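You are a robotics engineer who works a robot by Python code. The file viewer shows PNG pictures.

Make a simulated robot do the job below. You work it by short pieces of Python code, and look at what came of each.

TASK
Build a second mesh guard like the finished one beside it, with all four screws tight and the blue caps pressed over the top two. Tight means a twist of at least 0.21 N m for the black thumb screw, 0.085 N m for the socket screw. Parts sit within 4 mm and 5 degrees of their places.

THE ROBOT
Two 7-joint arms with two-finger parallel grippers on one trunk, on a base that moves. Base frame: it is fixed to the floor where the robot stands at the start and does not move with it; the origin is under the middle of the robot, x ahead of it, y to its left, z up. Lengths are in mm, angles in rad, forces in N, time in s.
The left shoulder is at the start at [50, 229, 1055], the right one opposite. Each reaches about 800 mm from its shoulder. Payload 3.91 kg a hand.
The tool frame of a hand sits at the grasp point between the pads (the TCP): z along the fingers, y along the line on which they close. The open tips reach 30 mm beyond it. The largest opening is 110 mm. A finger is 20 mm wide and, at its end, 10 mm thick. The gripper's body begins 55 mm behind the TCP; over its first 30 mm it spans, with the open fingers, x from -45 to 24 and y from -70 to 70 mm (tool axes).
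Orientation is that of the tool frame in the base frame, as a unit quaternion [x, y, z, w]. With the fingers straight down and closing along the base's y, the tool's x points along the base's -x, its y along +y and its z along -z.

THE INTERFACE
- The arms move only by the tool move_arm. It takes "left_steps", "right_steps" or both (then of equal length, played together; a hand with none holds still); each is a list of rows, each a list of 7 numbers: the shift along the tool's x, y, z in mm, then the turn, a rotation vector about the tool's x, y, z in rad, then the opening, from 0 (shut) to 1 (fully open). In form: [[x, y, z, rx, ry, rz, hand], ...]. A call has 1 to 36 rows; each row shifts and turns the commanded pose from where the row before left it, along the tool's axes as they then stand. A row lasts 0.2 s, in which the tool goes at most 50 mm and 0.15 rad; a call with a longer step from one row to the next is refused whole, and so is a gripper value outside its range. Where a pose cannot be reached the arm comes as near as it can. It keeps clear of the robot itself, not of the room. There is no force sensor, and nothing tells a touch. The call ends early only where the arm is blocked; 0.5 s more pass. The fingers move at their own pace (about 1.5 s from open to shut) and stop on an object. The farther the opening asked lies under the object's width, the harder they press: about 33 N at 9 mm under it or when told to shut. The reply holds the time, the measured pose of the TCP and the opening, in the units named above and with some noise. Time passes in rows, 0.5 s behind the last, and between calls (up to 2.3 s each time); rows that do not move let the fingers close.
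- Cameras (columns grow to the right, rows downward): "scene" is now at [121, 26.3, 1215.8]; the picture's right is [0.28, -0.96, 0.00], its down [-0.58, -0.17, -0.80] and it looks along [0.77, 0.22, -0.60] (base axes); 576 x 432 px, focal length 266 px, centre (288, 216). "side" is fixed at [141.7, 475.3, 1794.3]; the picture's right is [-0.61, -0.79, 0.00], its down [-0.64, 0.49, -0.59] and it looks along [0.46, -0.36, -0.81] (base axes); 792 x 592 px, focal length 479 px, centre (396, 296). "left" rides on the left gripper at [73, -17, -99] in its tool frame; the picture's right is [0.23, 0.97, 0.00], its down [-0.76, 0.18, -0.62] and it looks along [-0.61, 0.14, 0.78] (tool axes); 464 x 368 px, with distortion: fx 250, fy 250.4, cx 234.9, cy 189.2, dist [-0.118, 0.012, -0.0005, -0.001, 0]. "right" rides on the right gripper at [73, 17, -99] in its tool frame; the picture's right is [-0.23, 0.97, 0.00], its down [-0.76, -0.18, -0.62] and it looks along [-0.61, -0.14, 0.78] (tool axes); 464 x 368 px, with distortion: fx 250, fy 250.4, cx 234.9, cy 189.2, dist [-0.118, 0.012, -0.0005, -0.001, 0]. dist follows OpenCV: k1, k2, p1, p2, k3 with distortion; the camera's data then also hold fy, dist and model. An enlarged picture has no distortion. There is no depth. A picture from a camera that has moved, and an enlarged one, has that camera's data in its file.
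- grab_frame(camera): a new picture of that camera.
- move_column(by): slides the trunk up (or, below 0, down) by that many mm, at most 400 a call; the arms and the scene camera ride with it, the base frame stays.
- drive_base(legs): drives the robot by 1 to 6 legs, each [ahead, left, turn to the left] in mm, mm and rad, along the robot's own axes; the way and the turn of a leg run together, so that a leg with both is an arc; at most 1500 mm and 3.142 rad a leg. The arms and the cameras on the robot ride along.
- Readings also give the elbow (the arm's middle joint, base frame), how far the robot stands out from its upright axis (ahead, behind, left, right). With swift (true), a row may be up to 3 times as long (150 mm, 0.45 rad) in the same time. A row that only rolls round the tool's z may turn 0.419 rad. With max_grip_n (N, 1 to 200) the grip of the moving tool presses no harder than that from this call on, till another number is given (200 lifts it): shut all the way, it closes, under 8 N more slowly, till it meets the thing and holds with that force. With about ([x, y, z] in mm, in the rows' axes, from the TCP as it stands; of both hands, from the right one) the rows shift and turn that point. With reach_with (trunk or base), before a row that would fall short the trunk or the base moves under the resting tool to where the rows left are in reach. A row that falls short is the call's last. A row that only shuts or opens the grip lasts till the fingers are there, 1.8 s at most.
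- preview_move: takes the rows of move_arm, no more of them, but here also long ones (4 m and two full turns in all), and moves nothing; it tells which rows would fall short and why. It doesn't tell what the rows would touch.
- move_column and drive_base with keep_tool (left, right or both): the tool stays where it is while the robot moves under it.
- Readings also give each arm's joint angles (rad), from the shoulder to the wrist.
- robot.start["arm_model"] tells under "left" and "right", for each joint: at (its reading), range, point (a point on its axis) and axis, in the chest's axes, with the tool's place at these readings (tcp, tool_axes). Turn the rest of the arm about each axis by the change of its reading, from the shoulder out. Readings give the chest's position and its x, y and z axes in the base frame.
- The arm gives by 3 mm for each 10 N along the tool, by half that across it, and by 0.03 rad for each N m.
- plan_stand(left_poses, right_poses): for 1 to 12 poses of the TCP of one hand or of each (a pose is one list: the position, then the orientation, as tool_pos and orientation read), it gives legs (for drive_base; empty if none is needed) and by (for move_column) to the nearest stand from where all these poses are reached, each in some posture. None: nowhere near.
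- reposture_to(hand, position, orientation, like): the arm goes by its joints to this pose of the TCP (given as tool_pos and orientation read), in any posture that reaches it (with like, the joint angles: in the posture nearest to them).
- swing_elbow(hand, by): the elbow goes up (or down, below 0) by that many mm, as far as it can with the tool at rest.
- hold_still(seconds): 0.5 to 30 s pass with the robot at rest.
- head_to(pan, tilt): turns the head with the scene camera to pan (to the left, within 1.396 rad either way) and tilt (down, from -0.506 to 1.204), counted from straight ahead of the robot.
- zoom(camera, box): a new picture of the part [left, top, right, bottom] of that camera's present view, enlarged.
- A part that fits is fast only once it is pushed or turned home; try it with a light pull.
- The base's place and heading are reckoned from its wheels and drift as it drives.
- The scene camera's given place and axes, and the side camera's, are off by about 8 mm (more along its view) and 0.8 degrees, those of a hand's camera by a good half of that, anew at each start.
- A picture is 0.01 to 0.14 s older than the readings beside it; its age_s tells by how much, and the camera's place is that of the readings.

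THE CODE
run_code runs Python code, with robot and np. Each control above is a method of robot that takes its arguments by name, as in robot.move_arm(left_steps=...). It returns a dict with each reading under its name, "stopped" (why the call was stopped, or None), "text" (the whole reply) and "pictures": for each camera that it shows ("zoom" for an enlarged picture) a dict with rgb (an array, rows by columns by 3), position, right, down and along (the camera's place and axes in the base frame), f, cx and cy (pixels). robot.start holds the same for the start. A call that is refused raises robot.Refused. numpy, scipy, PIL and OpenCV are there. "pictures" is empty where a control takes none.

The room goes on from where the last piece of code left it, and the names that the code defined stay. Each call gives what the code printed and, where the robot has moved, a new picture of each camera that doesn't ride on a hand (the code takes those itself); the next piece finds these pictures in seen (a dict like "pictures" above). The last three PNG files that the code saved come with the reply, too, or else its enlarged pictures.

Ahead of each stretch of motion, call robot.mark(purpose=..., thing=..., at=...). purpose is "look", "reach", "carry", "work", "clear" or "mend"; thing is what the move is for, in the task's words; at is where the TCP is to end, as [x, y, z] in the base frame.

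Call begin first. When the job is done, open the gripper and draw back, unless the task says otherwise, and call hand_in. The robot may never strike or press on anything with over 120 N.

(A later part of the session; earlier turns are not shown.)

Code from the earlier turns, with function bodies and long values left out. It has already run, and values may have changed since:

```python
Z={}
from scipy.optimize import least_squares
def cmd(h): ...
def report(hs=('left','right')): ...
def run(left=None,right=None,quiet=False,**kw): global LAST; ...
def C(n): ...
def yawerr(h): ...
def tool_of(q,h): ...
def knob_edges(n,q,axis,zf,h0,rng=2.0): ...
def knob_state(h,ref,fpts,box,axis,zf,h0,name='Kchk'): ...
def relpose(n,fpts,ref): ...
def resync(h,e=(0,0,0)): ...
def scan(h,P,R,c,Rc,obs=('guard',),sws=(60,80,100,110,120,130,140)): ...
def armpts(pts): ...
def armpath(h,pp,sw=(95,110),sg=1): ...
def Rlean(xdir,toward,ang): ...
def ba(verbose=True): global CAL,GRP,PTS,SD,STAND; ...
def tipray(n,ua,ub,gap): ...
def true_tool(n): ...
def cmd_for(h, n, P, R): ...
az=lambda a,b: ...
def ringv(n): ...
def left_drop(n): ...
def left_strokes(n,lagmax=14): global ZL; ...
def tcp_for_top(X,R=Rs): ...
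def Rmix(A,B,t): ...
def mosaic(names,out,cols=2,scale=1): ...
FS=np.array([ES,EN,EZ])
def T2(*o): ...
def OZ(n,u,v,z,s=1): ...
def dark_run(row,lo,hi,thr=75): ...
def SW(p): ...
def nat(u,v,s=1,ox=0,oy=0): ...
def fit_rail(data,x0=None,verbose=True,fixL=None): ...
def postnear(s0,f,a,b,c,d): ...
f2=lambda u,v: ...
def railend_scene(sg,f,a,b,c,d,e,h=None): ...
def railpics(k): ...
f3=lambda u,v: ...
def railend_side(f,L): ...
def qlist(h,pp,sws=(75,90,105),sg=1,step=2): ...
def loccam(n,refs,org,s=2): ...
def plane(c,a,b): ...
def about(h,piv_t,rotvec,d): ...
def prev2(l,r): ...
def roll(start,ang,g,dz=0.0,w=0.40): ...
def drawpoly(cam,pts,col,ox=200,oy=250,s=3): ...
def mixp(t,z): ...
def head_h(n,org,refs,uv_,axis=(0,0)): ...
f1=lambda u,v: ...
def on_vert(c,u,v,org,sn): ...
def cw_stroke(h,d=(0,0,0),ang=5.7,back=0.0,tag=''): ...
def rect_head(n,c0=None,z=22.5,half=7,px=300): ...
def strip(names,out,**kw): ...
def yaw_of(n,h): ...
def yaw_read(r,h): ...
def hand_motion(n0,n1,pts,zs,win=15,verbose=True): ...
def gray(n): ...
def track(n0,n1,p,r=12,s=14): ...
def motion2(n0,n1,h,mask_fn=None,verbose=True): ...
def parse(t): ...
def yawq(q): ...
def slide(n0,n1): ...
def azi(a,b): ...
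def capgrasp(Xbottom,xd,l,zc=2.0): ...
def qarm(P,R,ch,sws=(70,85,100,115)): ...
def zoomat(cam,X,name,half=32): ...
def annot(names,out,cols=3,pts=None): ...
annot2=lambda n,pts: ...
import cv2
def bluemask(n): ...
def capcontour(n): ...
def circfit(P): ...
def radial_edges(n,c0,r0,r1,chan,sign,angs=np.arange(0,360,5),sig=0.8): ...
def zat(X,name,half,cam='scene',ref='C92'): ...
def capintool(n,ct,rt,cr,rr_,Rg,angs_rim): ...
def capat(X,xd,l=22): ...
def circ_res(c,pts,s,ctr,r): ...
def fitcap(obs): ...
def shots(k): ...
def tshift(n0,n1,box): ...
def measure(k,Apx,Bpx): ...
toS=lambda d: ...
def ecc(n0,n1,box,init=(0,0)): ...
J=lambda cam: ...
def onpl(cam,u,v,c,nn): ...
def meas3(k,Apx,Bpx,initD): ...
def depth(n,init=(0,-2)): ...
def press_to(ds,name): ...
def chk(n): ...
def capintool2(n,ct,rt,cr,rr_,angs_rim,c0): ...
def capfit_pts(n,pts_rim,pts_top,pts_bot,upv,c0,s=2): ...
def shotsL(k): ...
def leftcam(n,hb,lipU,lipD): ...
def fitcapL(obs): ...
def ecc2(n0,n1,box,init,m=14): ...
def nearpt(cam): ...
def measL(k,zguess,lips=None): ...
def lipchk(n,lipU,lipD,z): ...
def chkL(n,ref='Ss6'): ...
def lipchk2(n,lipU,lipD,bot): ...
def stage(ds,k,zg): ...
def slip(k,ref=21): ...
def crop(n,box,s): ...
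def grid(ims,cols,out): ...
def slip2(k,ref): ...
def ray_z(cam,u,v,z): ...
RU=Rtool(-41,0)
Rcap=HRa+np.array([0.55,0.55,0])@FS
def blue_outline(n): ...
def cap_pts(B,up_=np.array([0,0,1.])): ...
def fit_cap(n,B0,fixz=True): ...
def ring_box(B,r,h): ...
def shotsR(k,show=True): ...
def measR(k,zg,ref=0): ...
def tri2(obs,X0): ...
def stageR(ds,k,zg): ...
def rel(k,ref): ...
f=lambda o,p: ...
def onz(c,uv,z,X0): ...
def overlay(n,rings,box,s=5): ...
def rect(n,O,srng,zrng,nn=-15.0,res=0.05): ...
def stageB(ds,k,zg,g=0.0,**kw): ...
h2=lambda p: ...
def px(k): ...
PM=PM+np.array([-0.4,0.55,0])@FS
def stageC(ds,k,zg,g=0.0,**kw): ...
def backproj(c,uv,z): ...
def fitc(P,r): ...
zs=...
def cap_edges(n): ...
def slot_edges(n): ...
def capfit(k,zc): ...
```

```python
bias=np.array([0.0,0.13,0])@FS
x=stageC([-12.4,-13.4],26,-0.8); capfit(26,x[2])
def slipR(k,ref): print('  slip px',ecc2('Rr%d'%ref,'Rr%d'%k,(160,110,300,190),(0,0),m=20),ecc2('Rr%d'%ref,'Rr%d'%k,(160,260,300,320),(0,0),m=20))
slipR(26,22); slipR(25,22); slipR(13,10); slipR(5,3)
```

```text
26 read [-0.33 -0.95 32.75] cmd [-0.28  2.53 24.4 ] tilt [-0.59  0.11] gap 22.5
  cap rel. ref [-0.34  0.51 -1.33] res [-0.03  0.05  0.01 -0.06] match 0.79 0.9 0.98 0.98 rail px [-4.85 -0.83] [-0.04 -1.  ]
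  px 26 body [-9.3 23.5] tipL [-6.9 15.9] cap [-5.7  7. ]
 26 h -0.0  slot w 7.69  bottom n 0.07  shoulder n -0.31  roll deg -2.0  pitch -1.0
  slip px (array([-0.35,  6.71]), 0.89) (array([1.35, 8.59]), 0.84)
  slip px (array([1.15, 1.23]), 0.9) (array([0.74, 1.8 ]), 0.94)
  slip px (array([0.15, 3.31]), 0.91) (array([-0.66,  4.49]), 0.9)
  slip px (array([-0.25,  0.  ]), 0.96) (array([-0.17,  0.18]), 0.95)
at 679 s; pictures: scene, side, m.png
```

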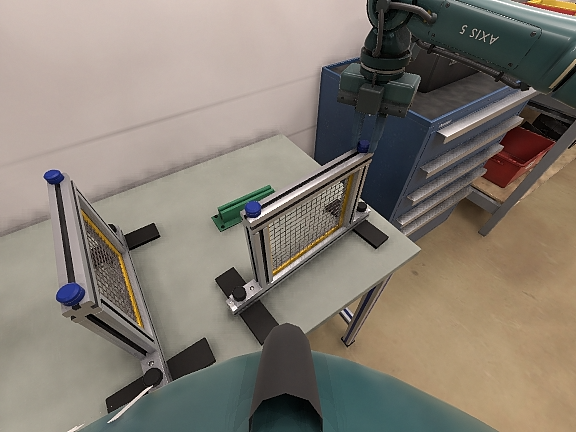

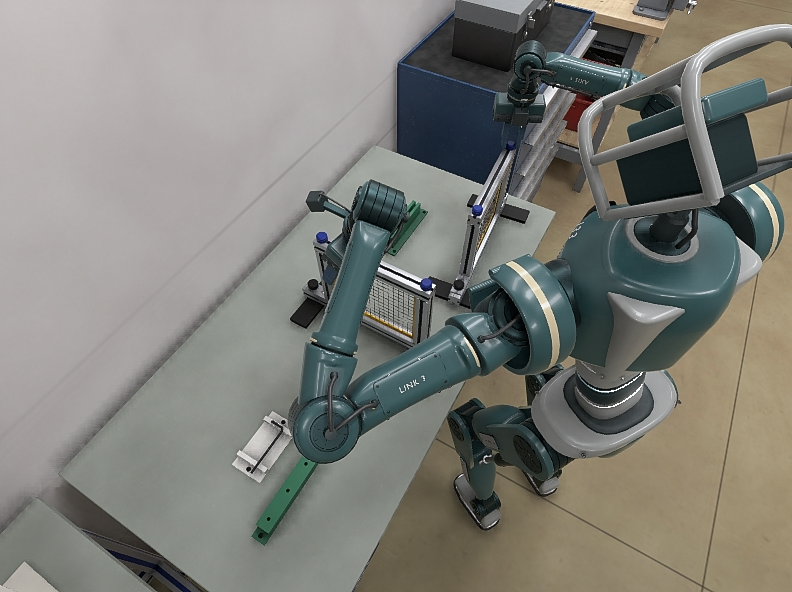

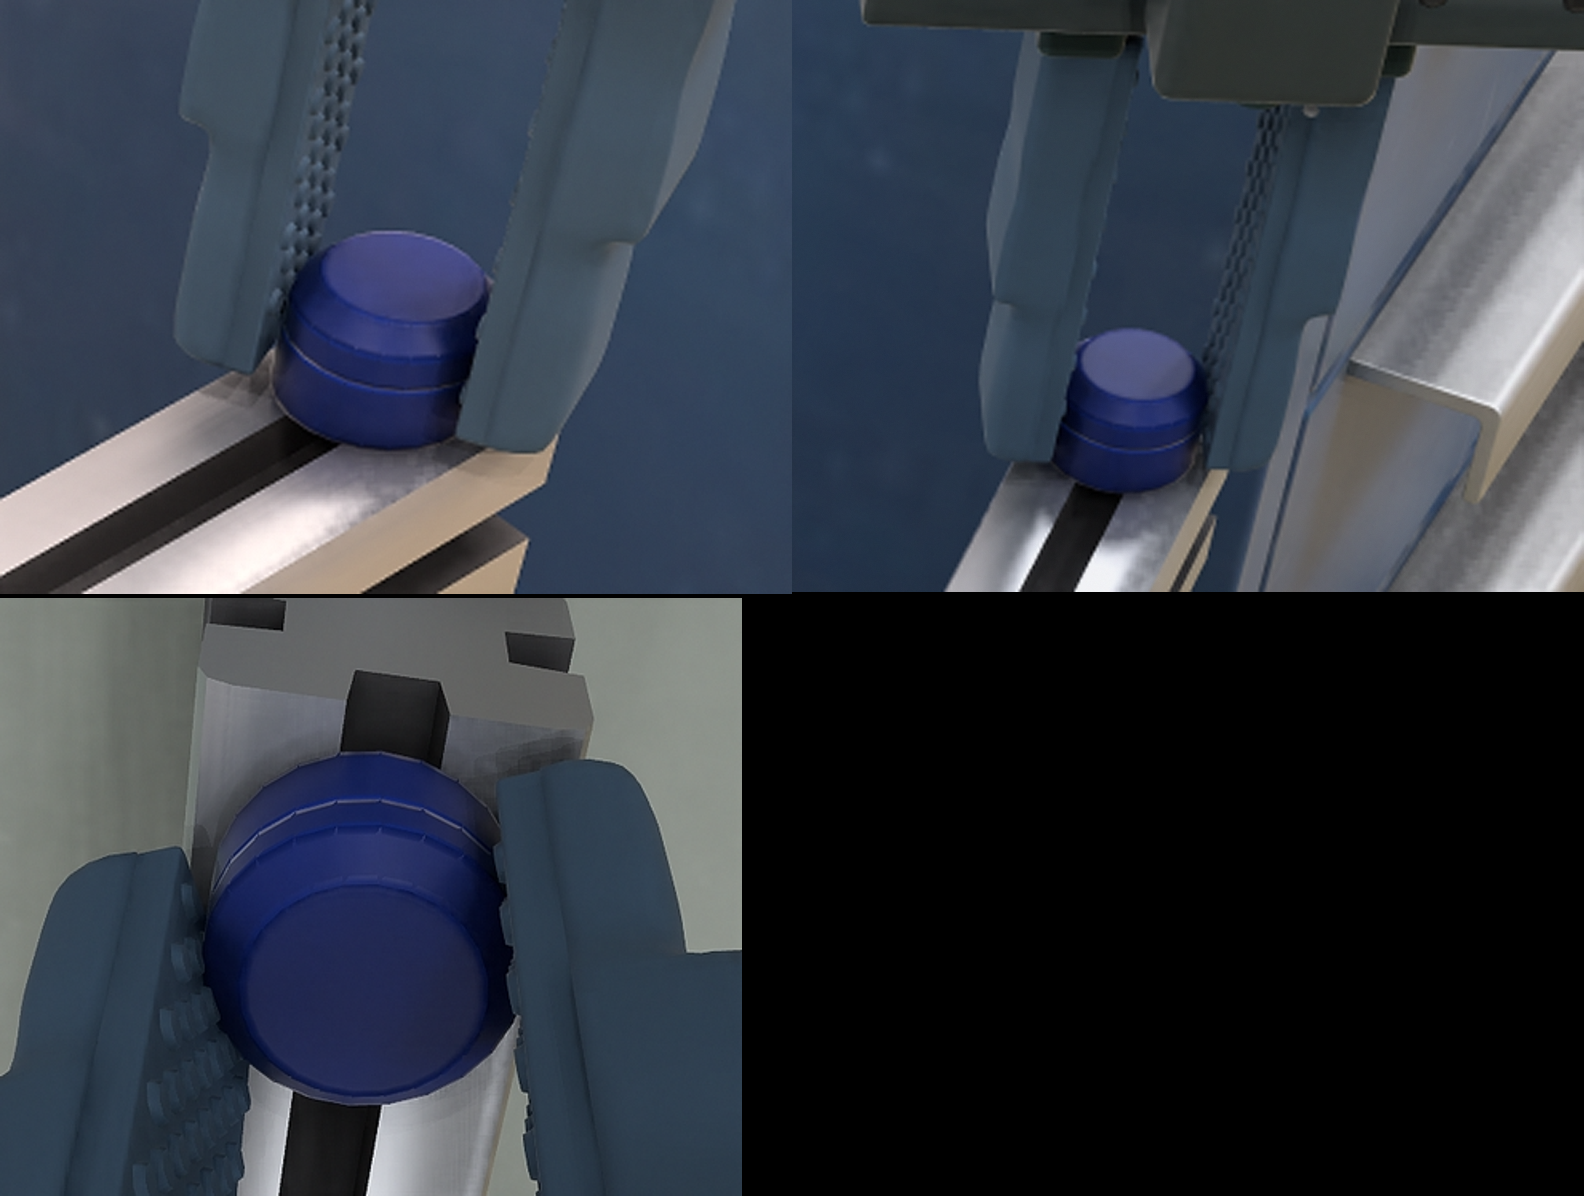

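```python
robot.mark(purpose='clear',thing='right blue cap',at=[float(v) for v in PM-[0,0,1.0]])
bias=np.array([0.0,0.08,0])@FS
run(right=[(PM+bias*(-d)+[0,0,d],RU,0.0) for d in (-10.5,-7.5,-5.2,-4.1,-4.0)],quiet=True)
Pc=cmd('right')[0]
run(right=[(Pc,RU,0.28),(Pc+[0,0,1.5],RU,0.28),(Pc+[0,0,2.8],RU,0.28)],quiet=True)
shotsR(27); measR(27,-1.2,ref=-1); measR(27,0,ref=15); px(27)
```

```text
27 read [-0.14  0.32 32.58] cmd [-0.28  1.11 36.6 ] tilt [-0.34  0.06] gap 31.3
  cap rel. ref [-0.05  0.29 -1.25] res [-0.04  0.08  0.02 -0.1 ] match 0.87 0.92 0.98 0.98 rail px [-0.71  0.11] [ 0.03 -0.84]
  cap rel. ref [ 0.13 -0.22  0.26] res [-0.01  0.02  0.01 -0.03] match 0.9 0.94 0.98 0.98 rail px [-0.33 -0.21] [-0.15 -0.4 ]
  px 27 body [-14.1  12.6] tipL [-23.5   8.9] cap [-5.7  6.9]
at 681 s; pictures: scene, side, m.png
```

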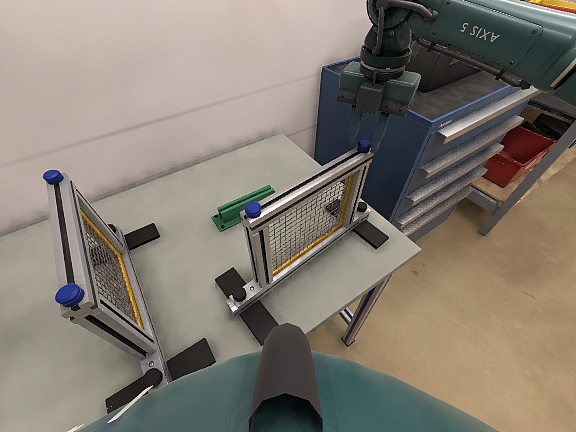

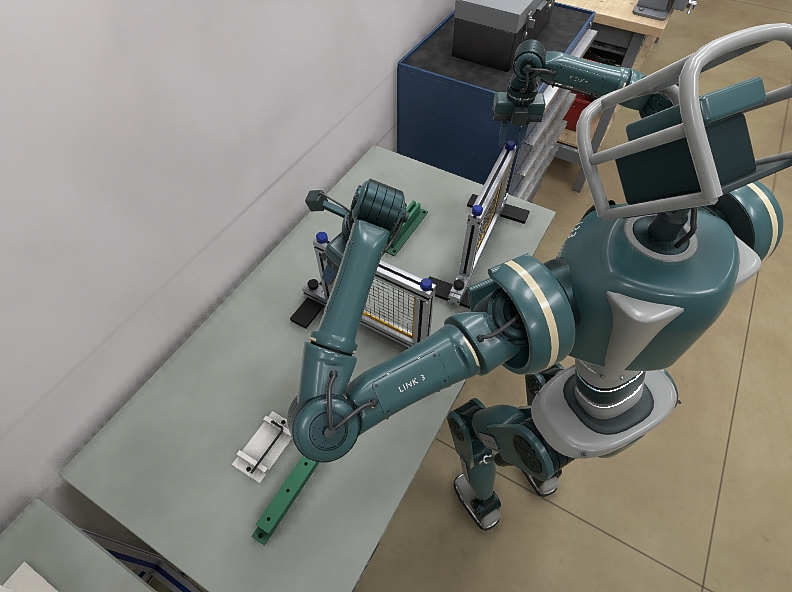

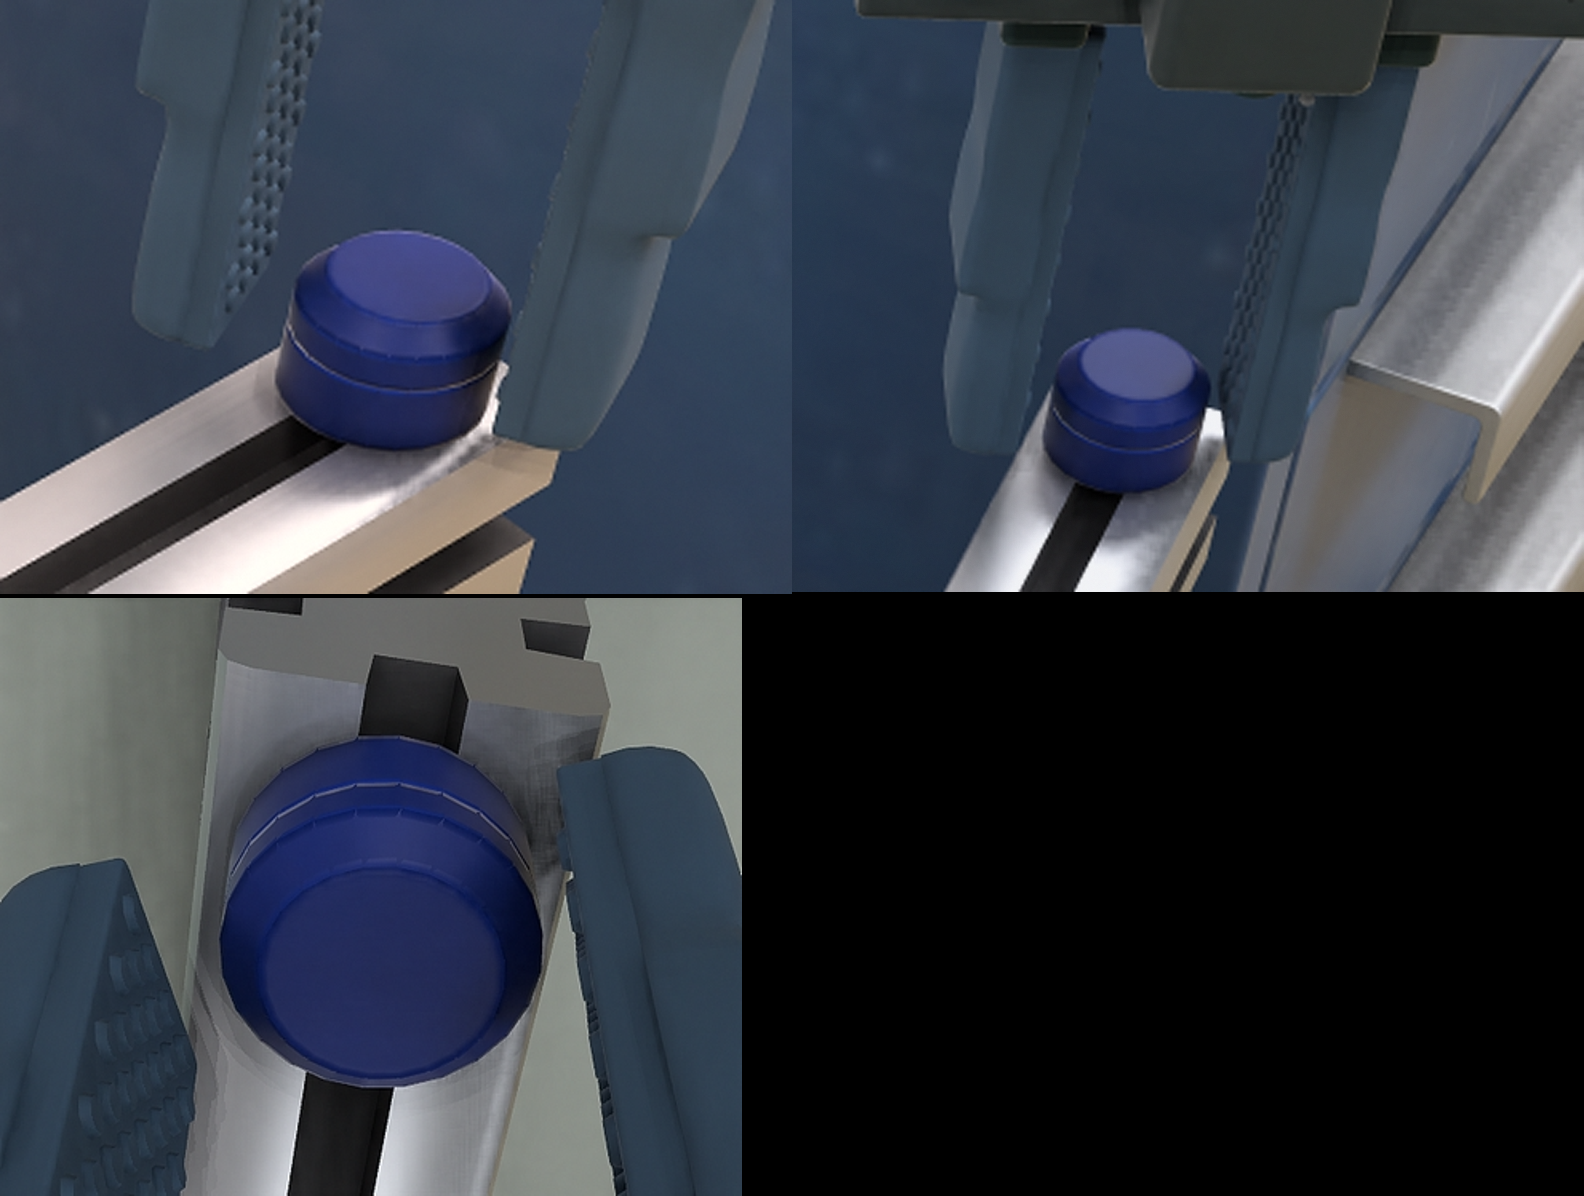

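```python
Pq=cmd('right')[0]+1.15*RU[:,1]+[0,0,1.0]
robot.mark(purpose='work',thing='right blue cap',at=[float(v) for v in Pq+[0,0,1.5]])
run(right=[(Pq,RU,0.28),(Pq,RU,0.245)],quiet=True,max_grip_n=4)
shotsR(28); px(28)
fr,re=cap_edges('Rr28'); a=Z['Rr28']['rgb']
for ref in (22,10,16): print(ref,ecc2('Rr%d'%ref,'Rr28',(160,110,300,190),(0,0),m=24),ecc2('Rr%d'%ref,'Rr28',(160,260,300,320),(0,0),m=24))
```

```text
28 read [-0.82 -0.61 35.73] cmd [ 0.13  0.04 37.6 ] tilt [-0.38  0.06] gap 25.5
  px 28 body [1.7 3.8] tipL [-10.8   0.8] cap [-5.6  6.9]
22 (array([-4.31, -7.86]), 0.89) (array([-2.61, -8.23]), 0.89)
10 (array([-1.78, -1.2 ]), 0.84) (array([-2.87, -3.79]), 0.92)
16 (array([-0.83, 11.15]), 0.91) (array([-3.28,  8.86]), 0.87)
at 682 s; pictures: scene, side, m.png
```

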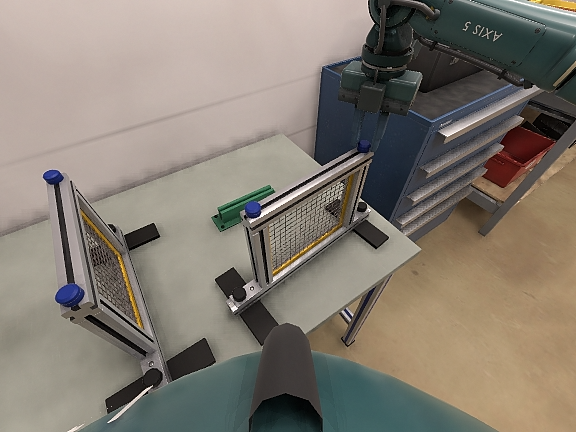

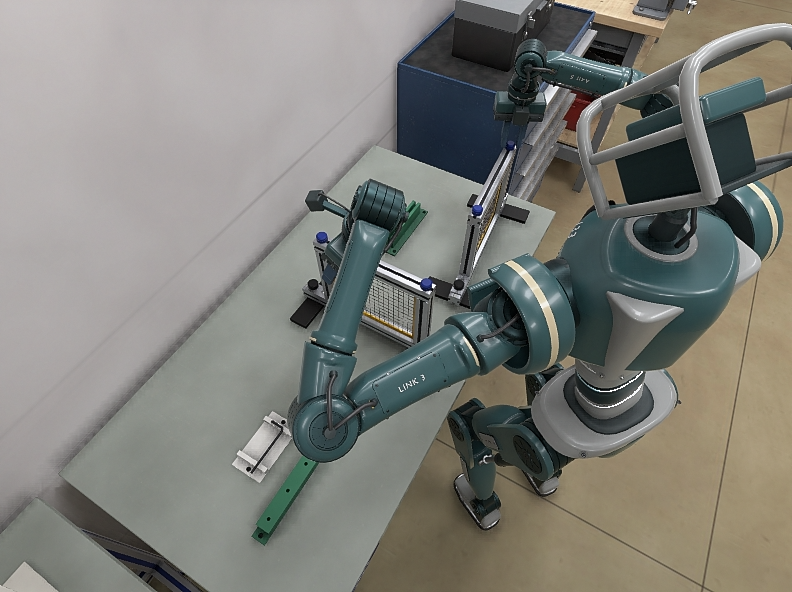

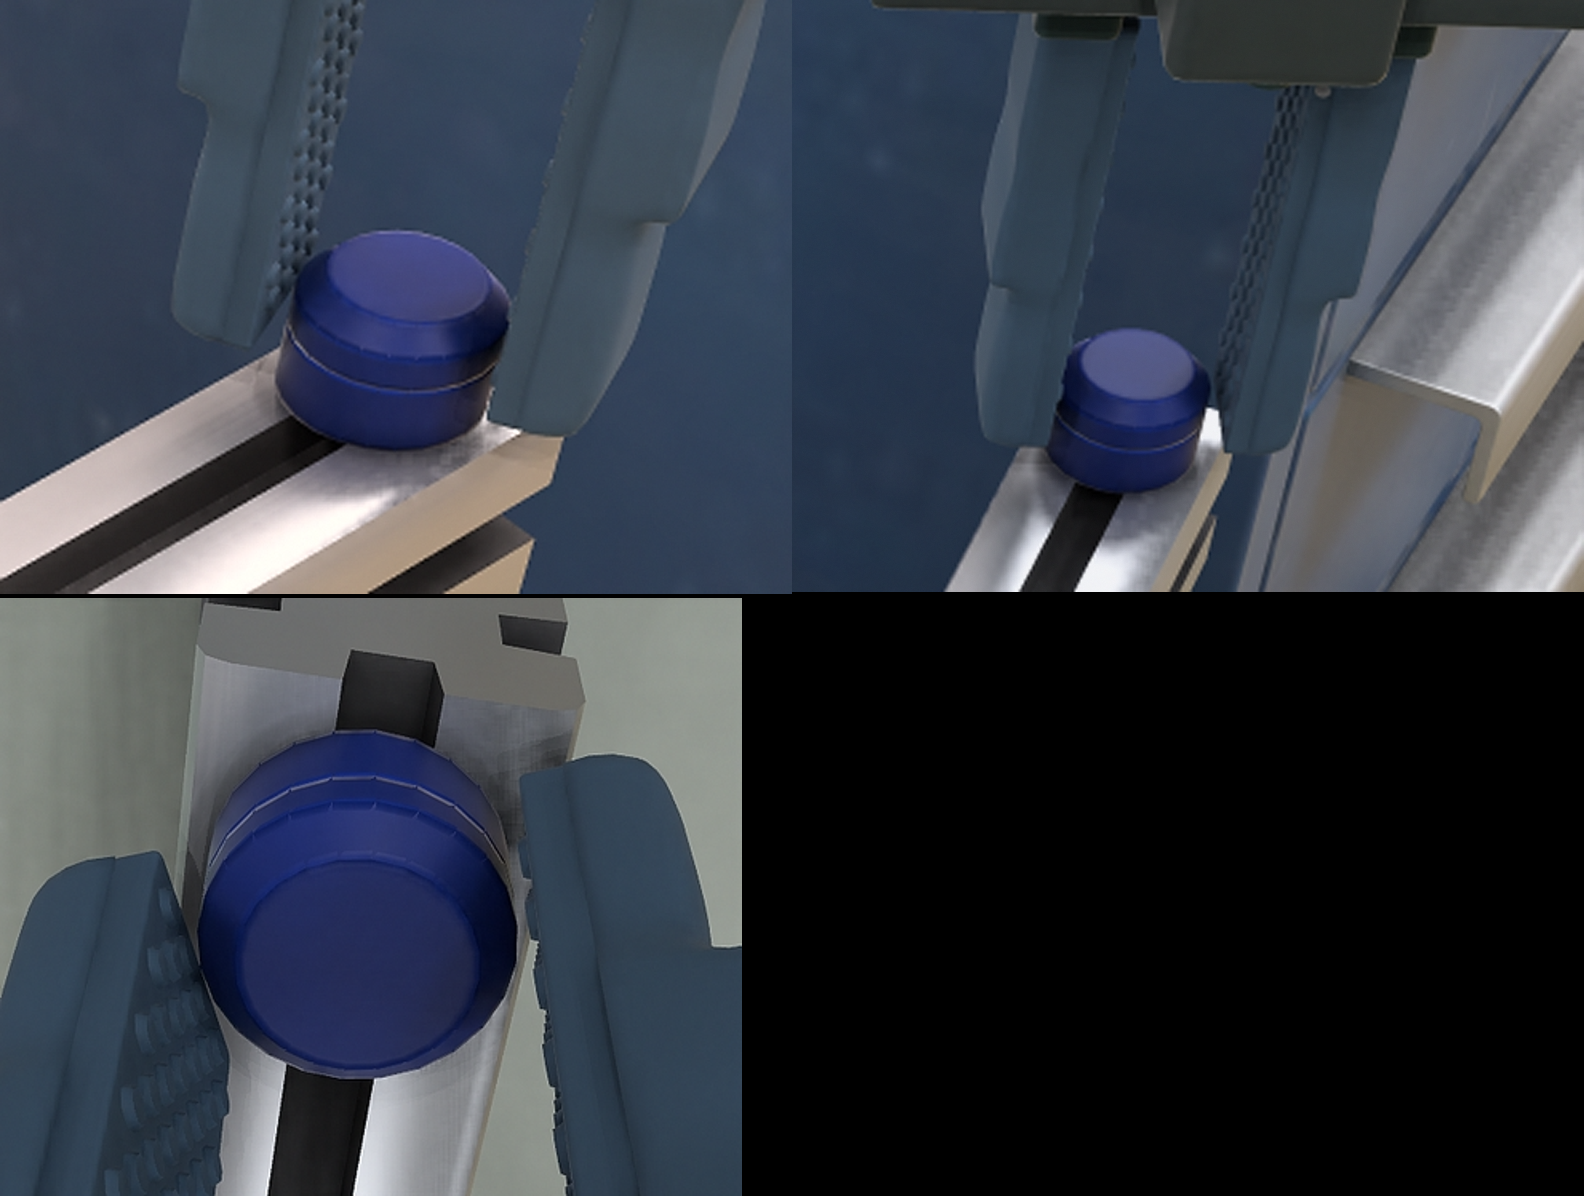

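```python
run(right=[(Pq,RU,0.0)],quiet=True)
shotsR(29); px(29)
run(right=[(Pq+[0,0,d],RU,0.0) for d in (0.4,0.8)],quiet=True)
shotsR(30); rel(30,29); px(30)
```

```text
29 read [-1.1  -0.2  35.74] cmd [ 0.13  0.04 37.6 ] tilt [-0.36  0.01] gap 22.7
  px 29 body [-1.   4.6] tipL [-5.2  2.3] cap [-6.   7.2]
30 read [-0.99 -0.14 35.66] cmd [ 0.13  0.04 38.4 ] tilt [-0.34  0.03] gap 22.7
   side: finger px [-0.1 -0.2] cap px [-0.  -0.1] body px [-0.3 -0.3]
  px 30 body [-1.2  4.1] tipL [-5.2  2.2] cap [-6.1  7.1]
at 683 s; pictures: scene, side, m.png
```

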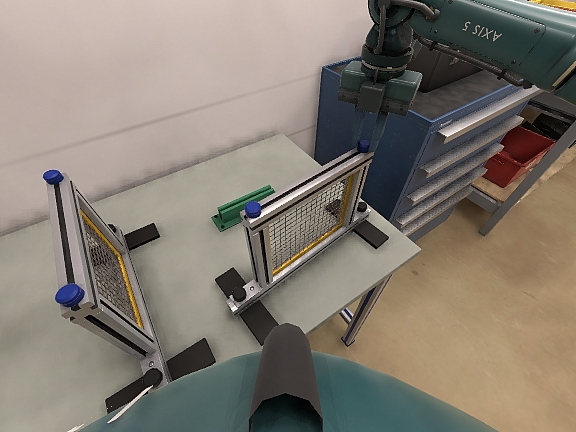

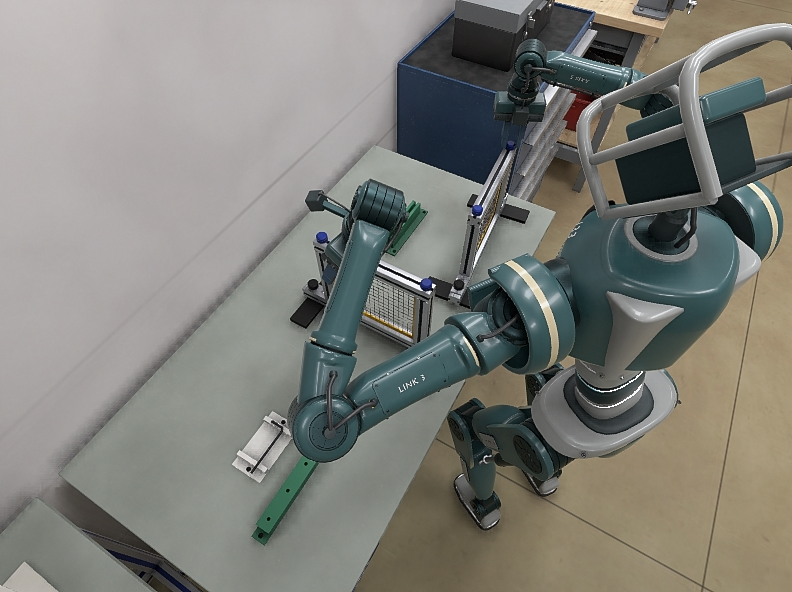

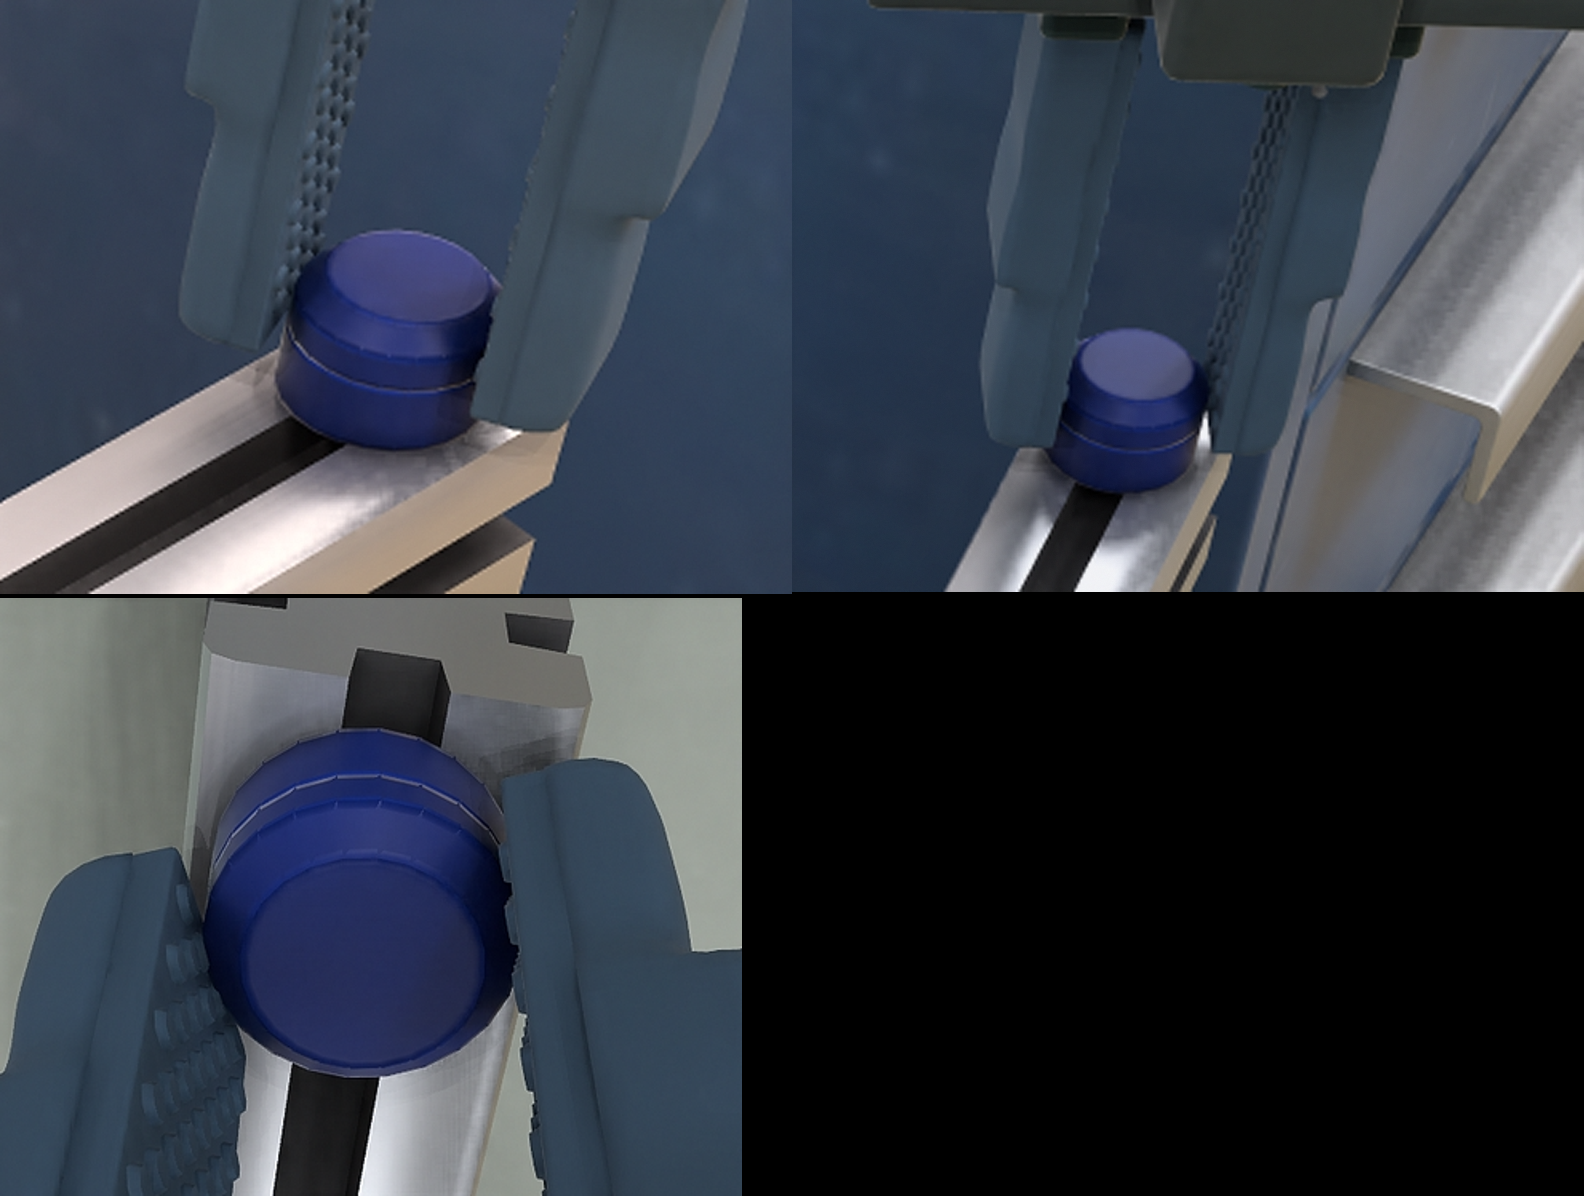

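```python
run(right=[(Pq+[0,0,d],RU,0.0) for d in (1.3,1.7)],quiet=True)
shotsR(31); rel(31,29); px(31)
```

```text
31 read [-0.1   0.08 36.29] cmd [ 0.13  0.04 39.3 ] tilt [-0.33  0.09] gap 22.7
   side: finger px [ 1. -5.] cap px [ 1.5 -7.5] body px [ 0.8 -6.2]
  px 31 body [-0.3 -2. ] tipL [-4.6 -3.9] cap [-4.6 -0.2]
at 684 s; pictures: scene, side, m.png
```

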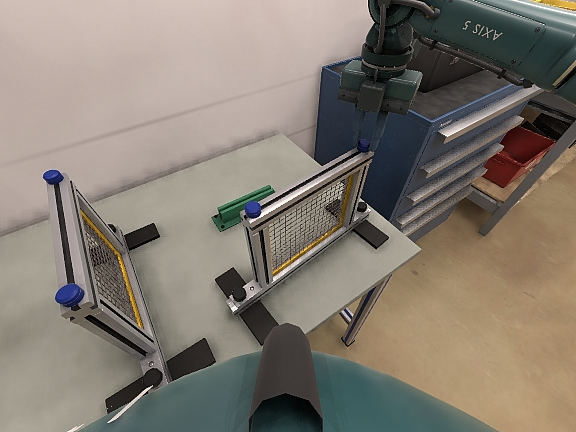

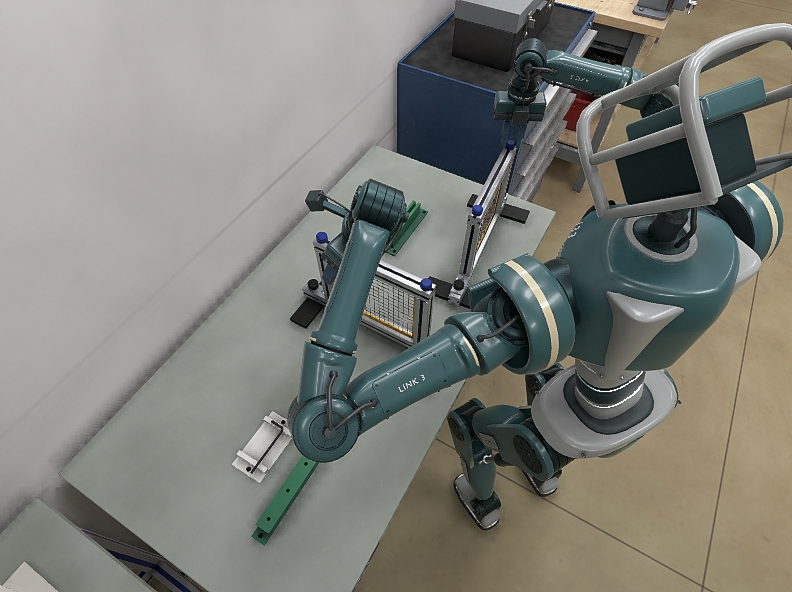

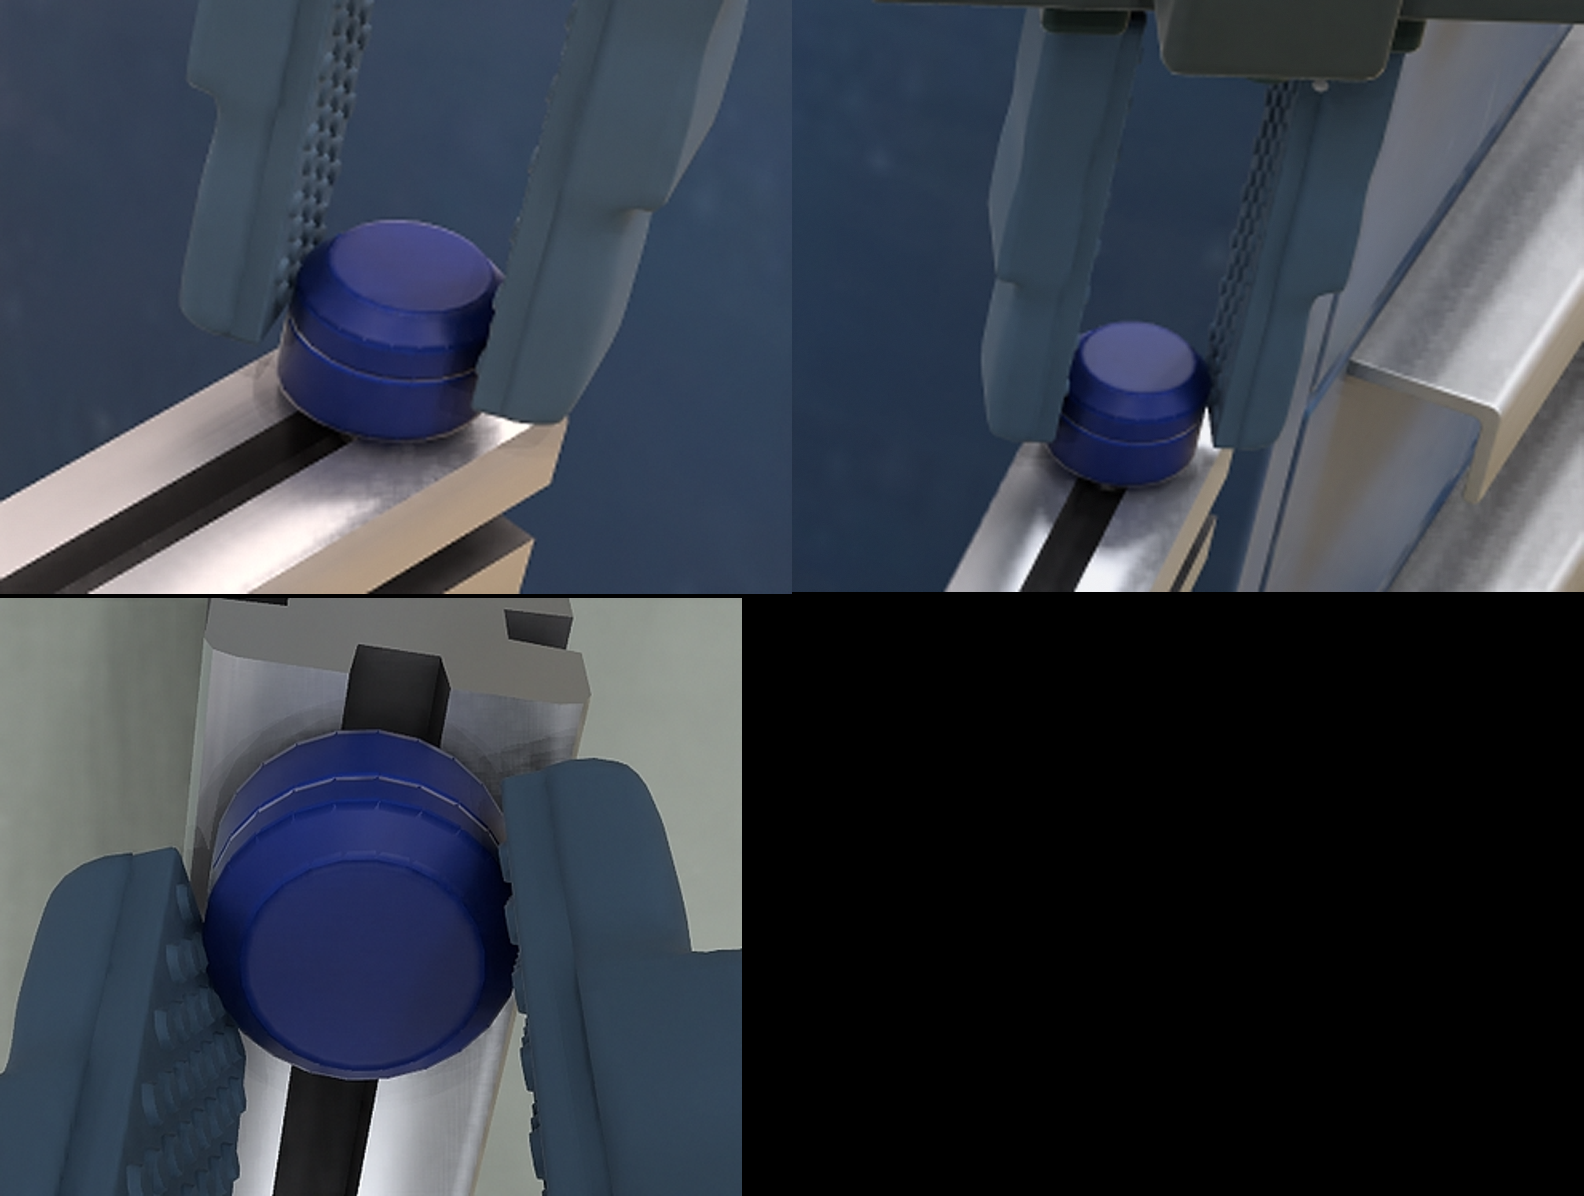

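```python
report(('right',))
PH=cmd('right')[0]
PM=Rcap+np.array([-1.05,0.25,38.9])@FS
robot.mark(purpose='mend',thing='right blue cap',at=[float(v) for v in PM+[0,0,6.6]])
run(right=[(PH,RU,0.0)],quiet=True,max_grip_n=200)
run(right=[(PH+(PM-PH)*f+[0,0,d],RU,0.0) for f,d in ((0,2),(0,6),(0.3,11),(0.7,15),(1,17),(1,17),(1,14),(1,10.5),(1,8),(1,6.8),(1,6.6))],quiet=True)
shotsR(32); measR(32,6.5); measR(32,-0.5,ref=9); measR(32,0.3,ref=21)
```

```text
right P [ 758.62 -362.83 1075.49] err [-0.07  0.22 -3.01] rot err mrad [-5.86 -1.24  3.31] gap 22.7 q [ 1.68  0.47 -1.5   1.32 -1.51  1.72  1.37] elb [518.5, -523.3, 1222.2]
32 read [-1.44 -0.05 42.38] cmd [-1.05  0.25 45.5 ] tilt [-0.34  0.08] gap 22.1
  cap rel. ref [-1.59  0.81  7.05] res [-0.04  0.08  0.02 -0.1 ] match 0.82 0.9 0.98 0.97 rail px [-1.64  0.14] [ 0.03 -0.85]
  cap rel. ref [-1.9  -0.24 -0.19] res [-0.01  0.03  0.01 -0.03] match 0.77 0.92 0.98 0.98 rail px [-0.31 -0.2 ] [ 0.07 -0.71]
  cap rel. ref [0.46 0.36 0.36] res [-0.  0.  0. -0.] match 0.89 0.93 0.98 0.98 rail px [-0.38 -0.23] [-0.1  -0.25]
at 687 s; pictures: scene, side, m.png
```

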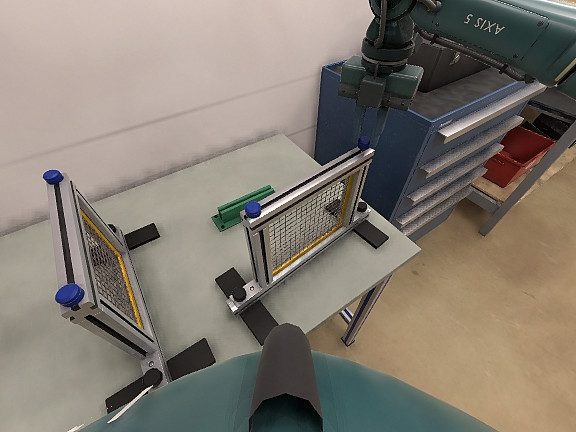

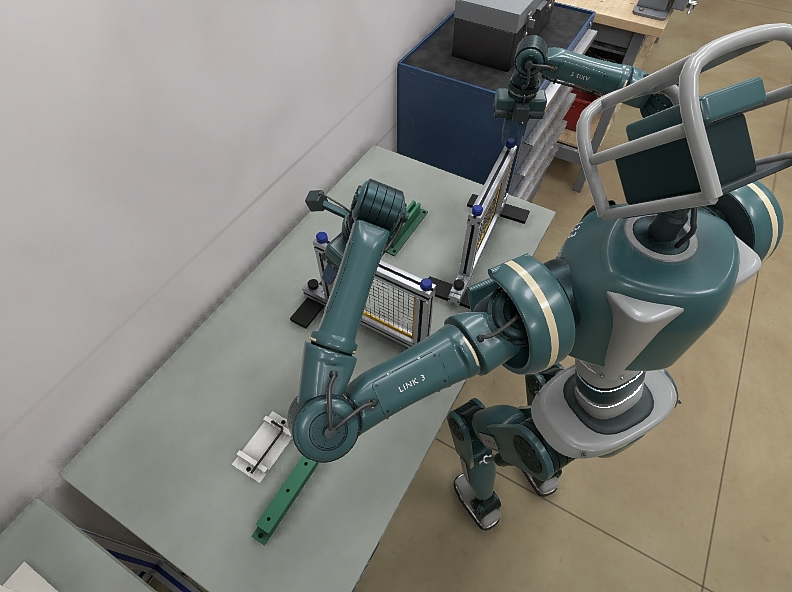

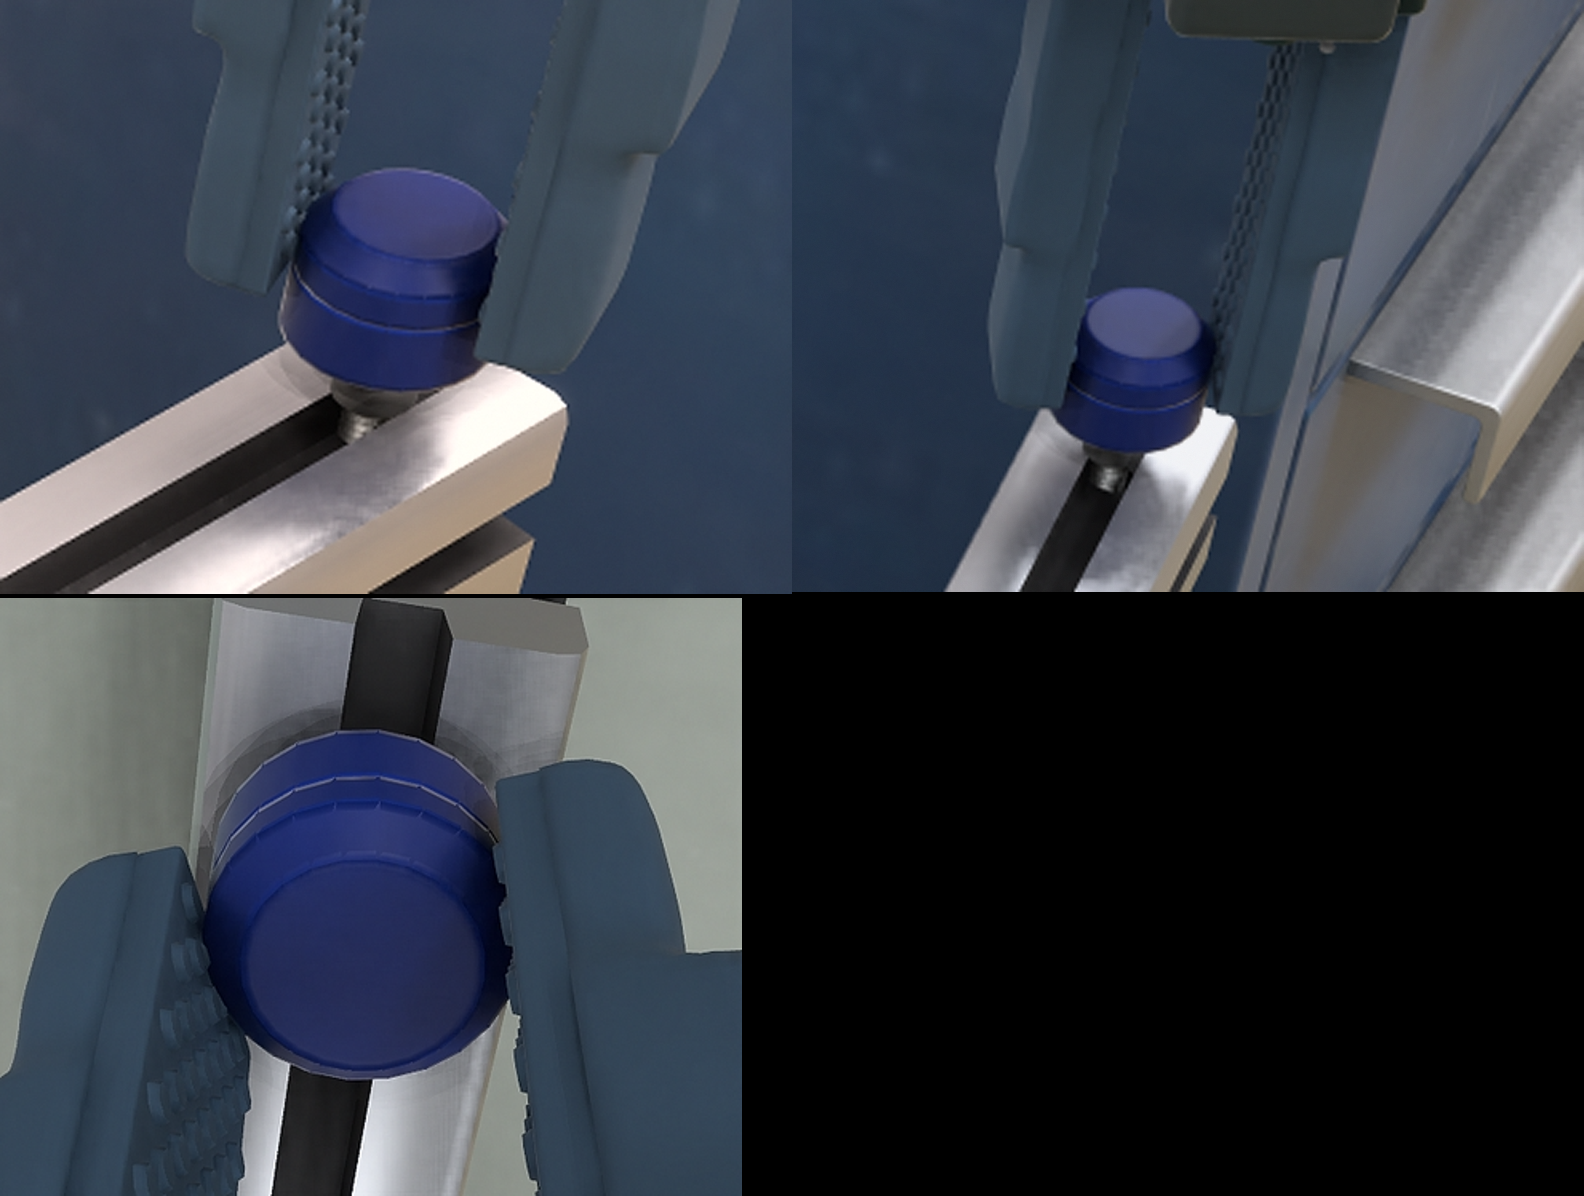

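```python
PM=PM+np.array([0.35,0.15,0])@FS
run(right=[(PM+[0,0,d],RU,0.0) for d in (6.2,5.4,4.3,3.1,2.2,1.8)],quiet=True)
shotsR(33); measR(33,2.0); measR(33,0,ref=10); px(33)
```

```text
33 read [-1.09  0.25 40.34] cmd [-0.7  0.4 40.7] tilt [-0.51 -0.06] gap 22.1
  cap rel. ref [-1.5   0.97  4.36] res [-0.02  0.05  0.01 -0.06] match 0.83 0.9 0.98 0.98 rail px [-1.72  0.24] [ 0.01 -0.91]
  cap rel. ref [-0.64  0.04  2.28] res [ 0.01 -0.01 -0.    0.02] match 0.84 0.95 0.98 0.98 rail px [-0.22 -0.02] [ 0.05 -0.79]
  px 33 body [  0.2 -23.3] tipL [ -1.6 -23.5] cap [ -3.5 -19.6]
at 688 s; pictures: scene, side, m.png
```

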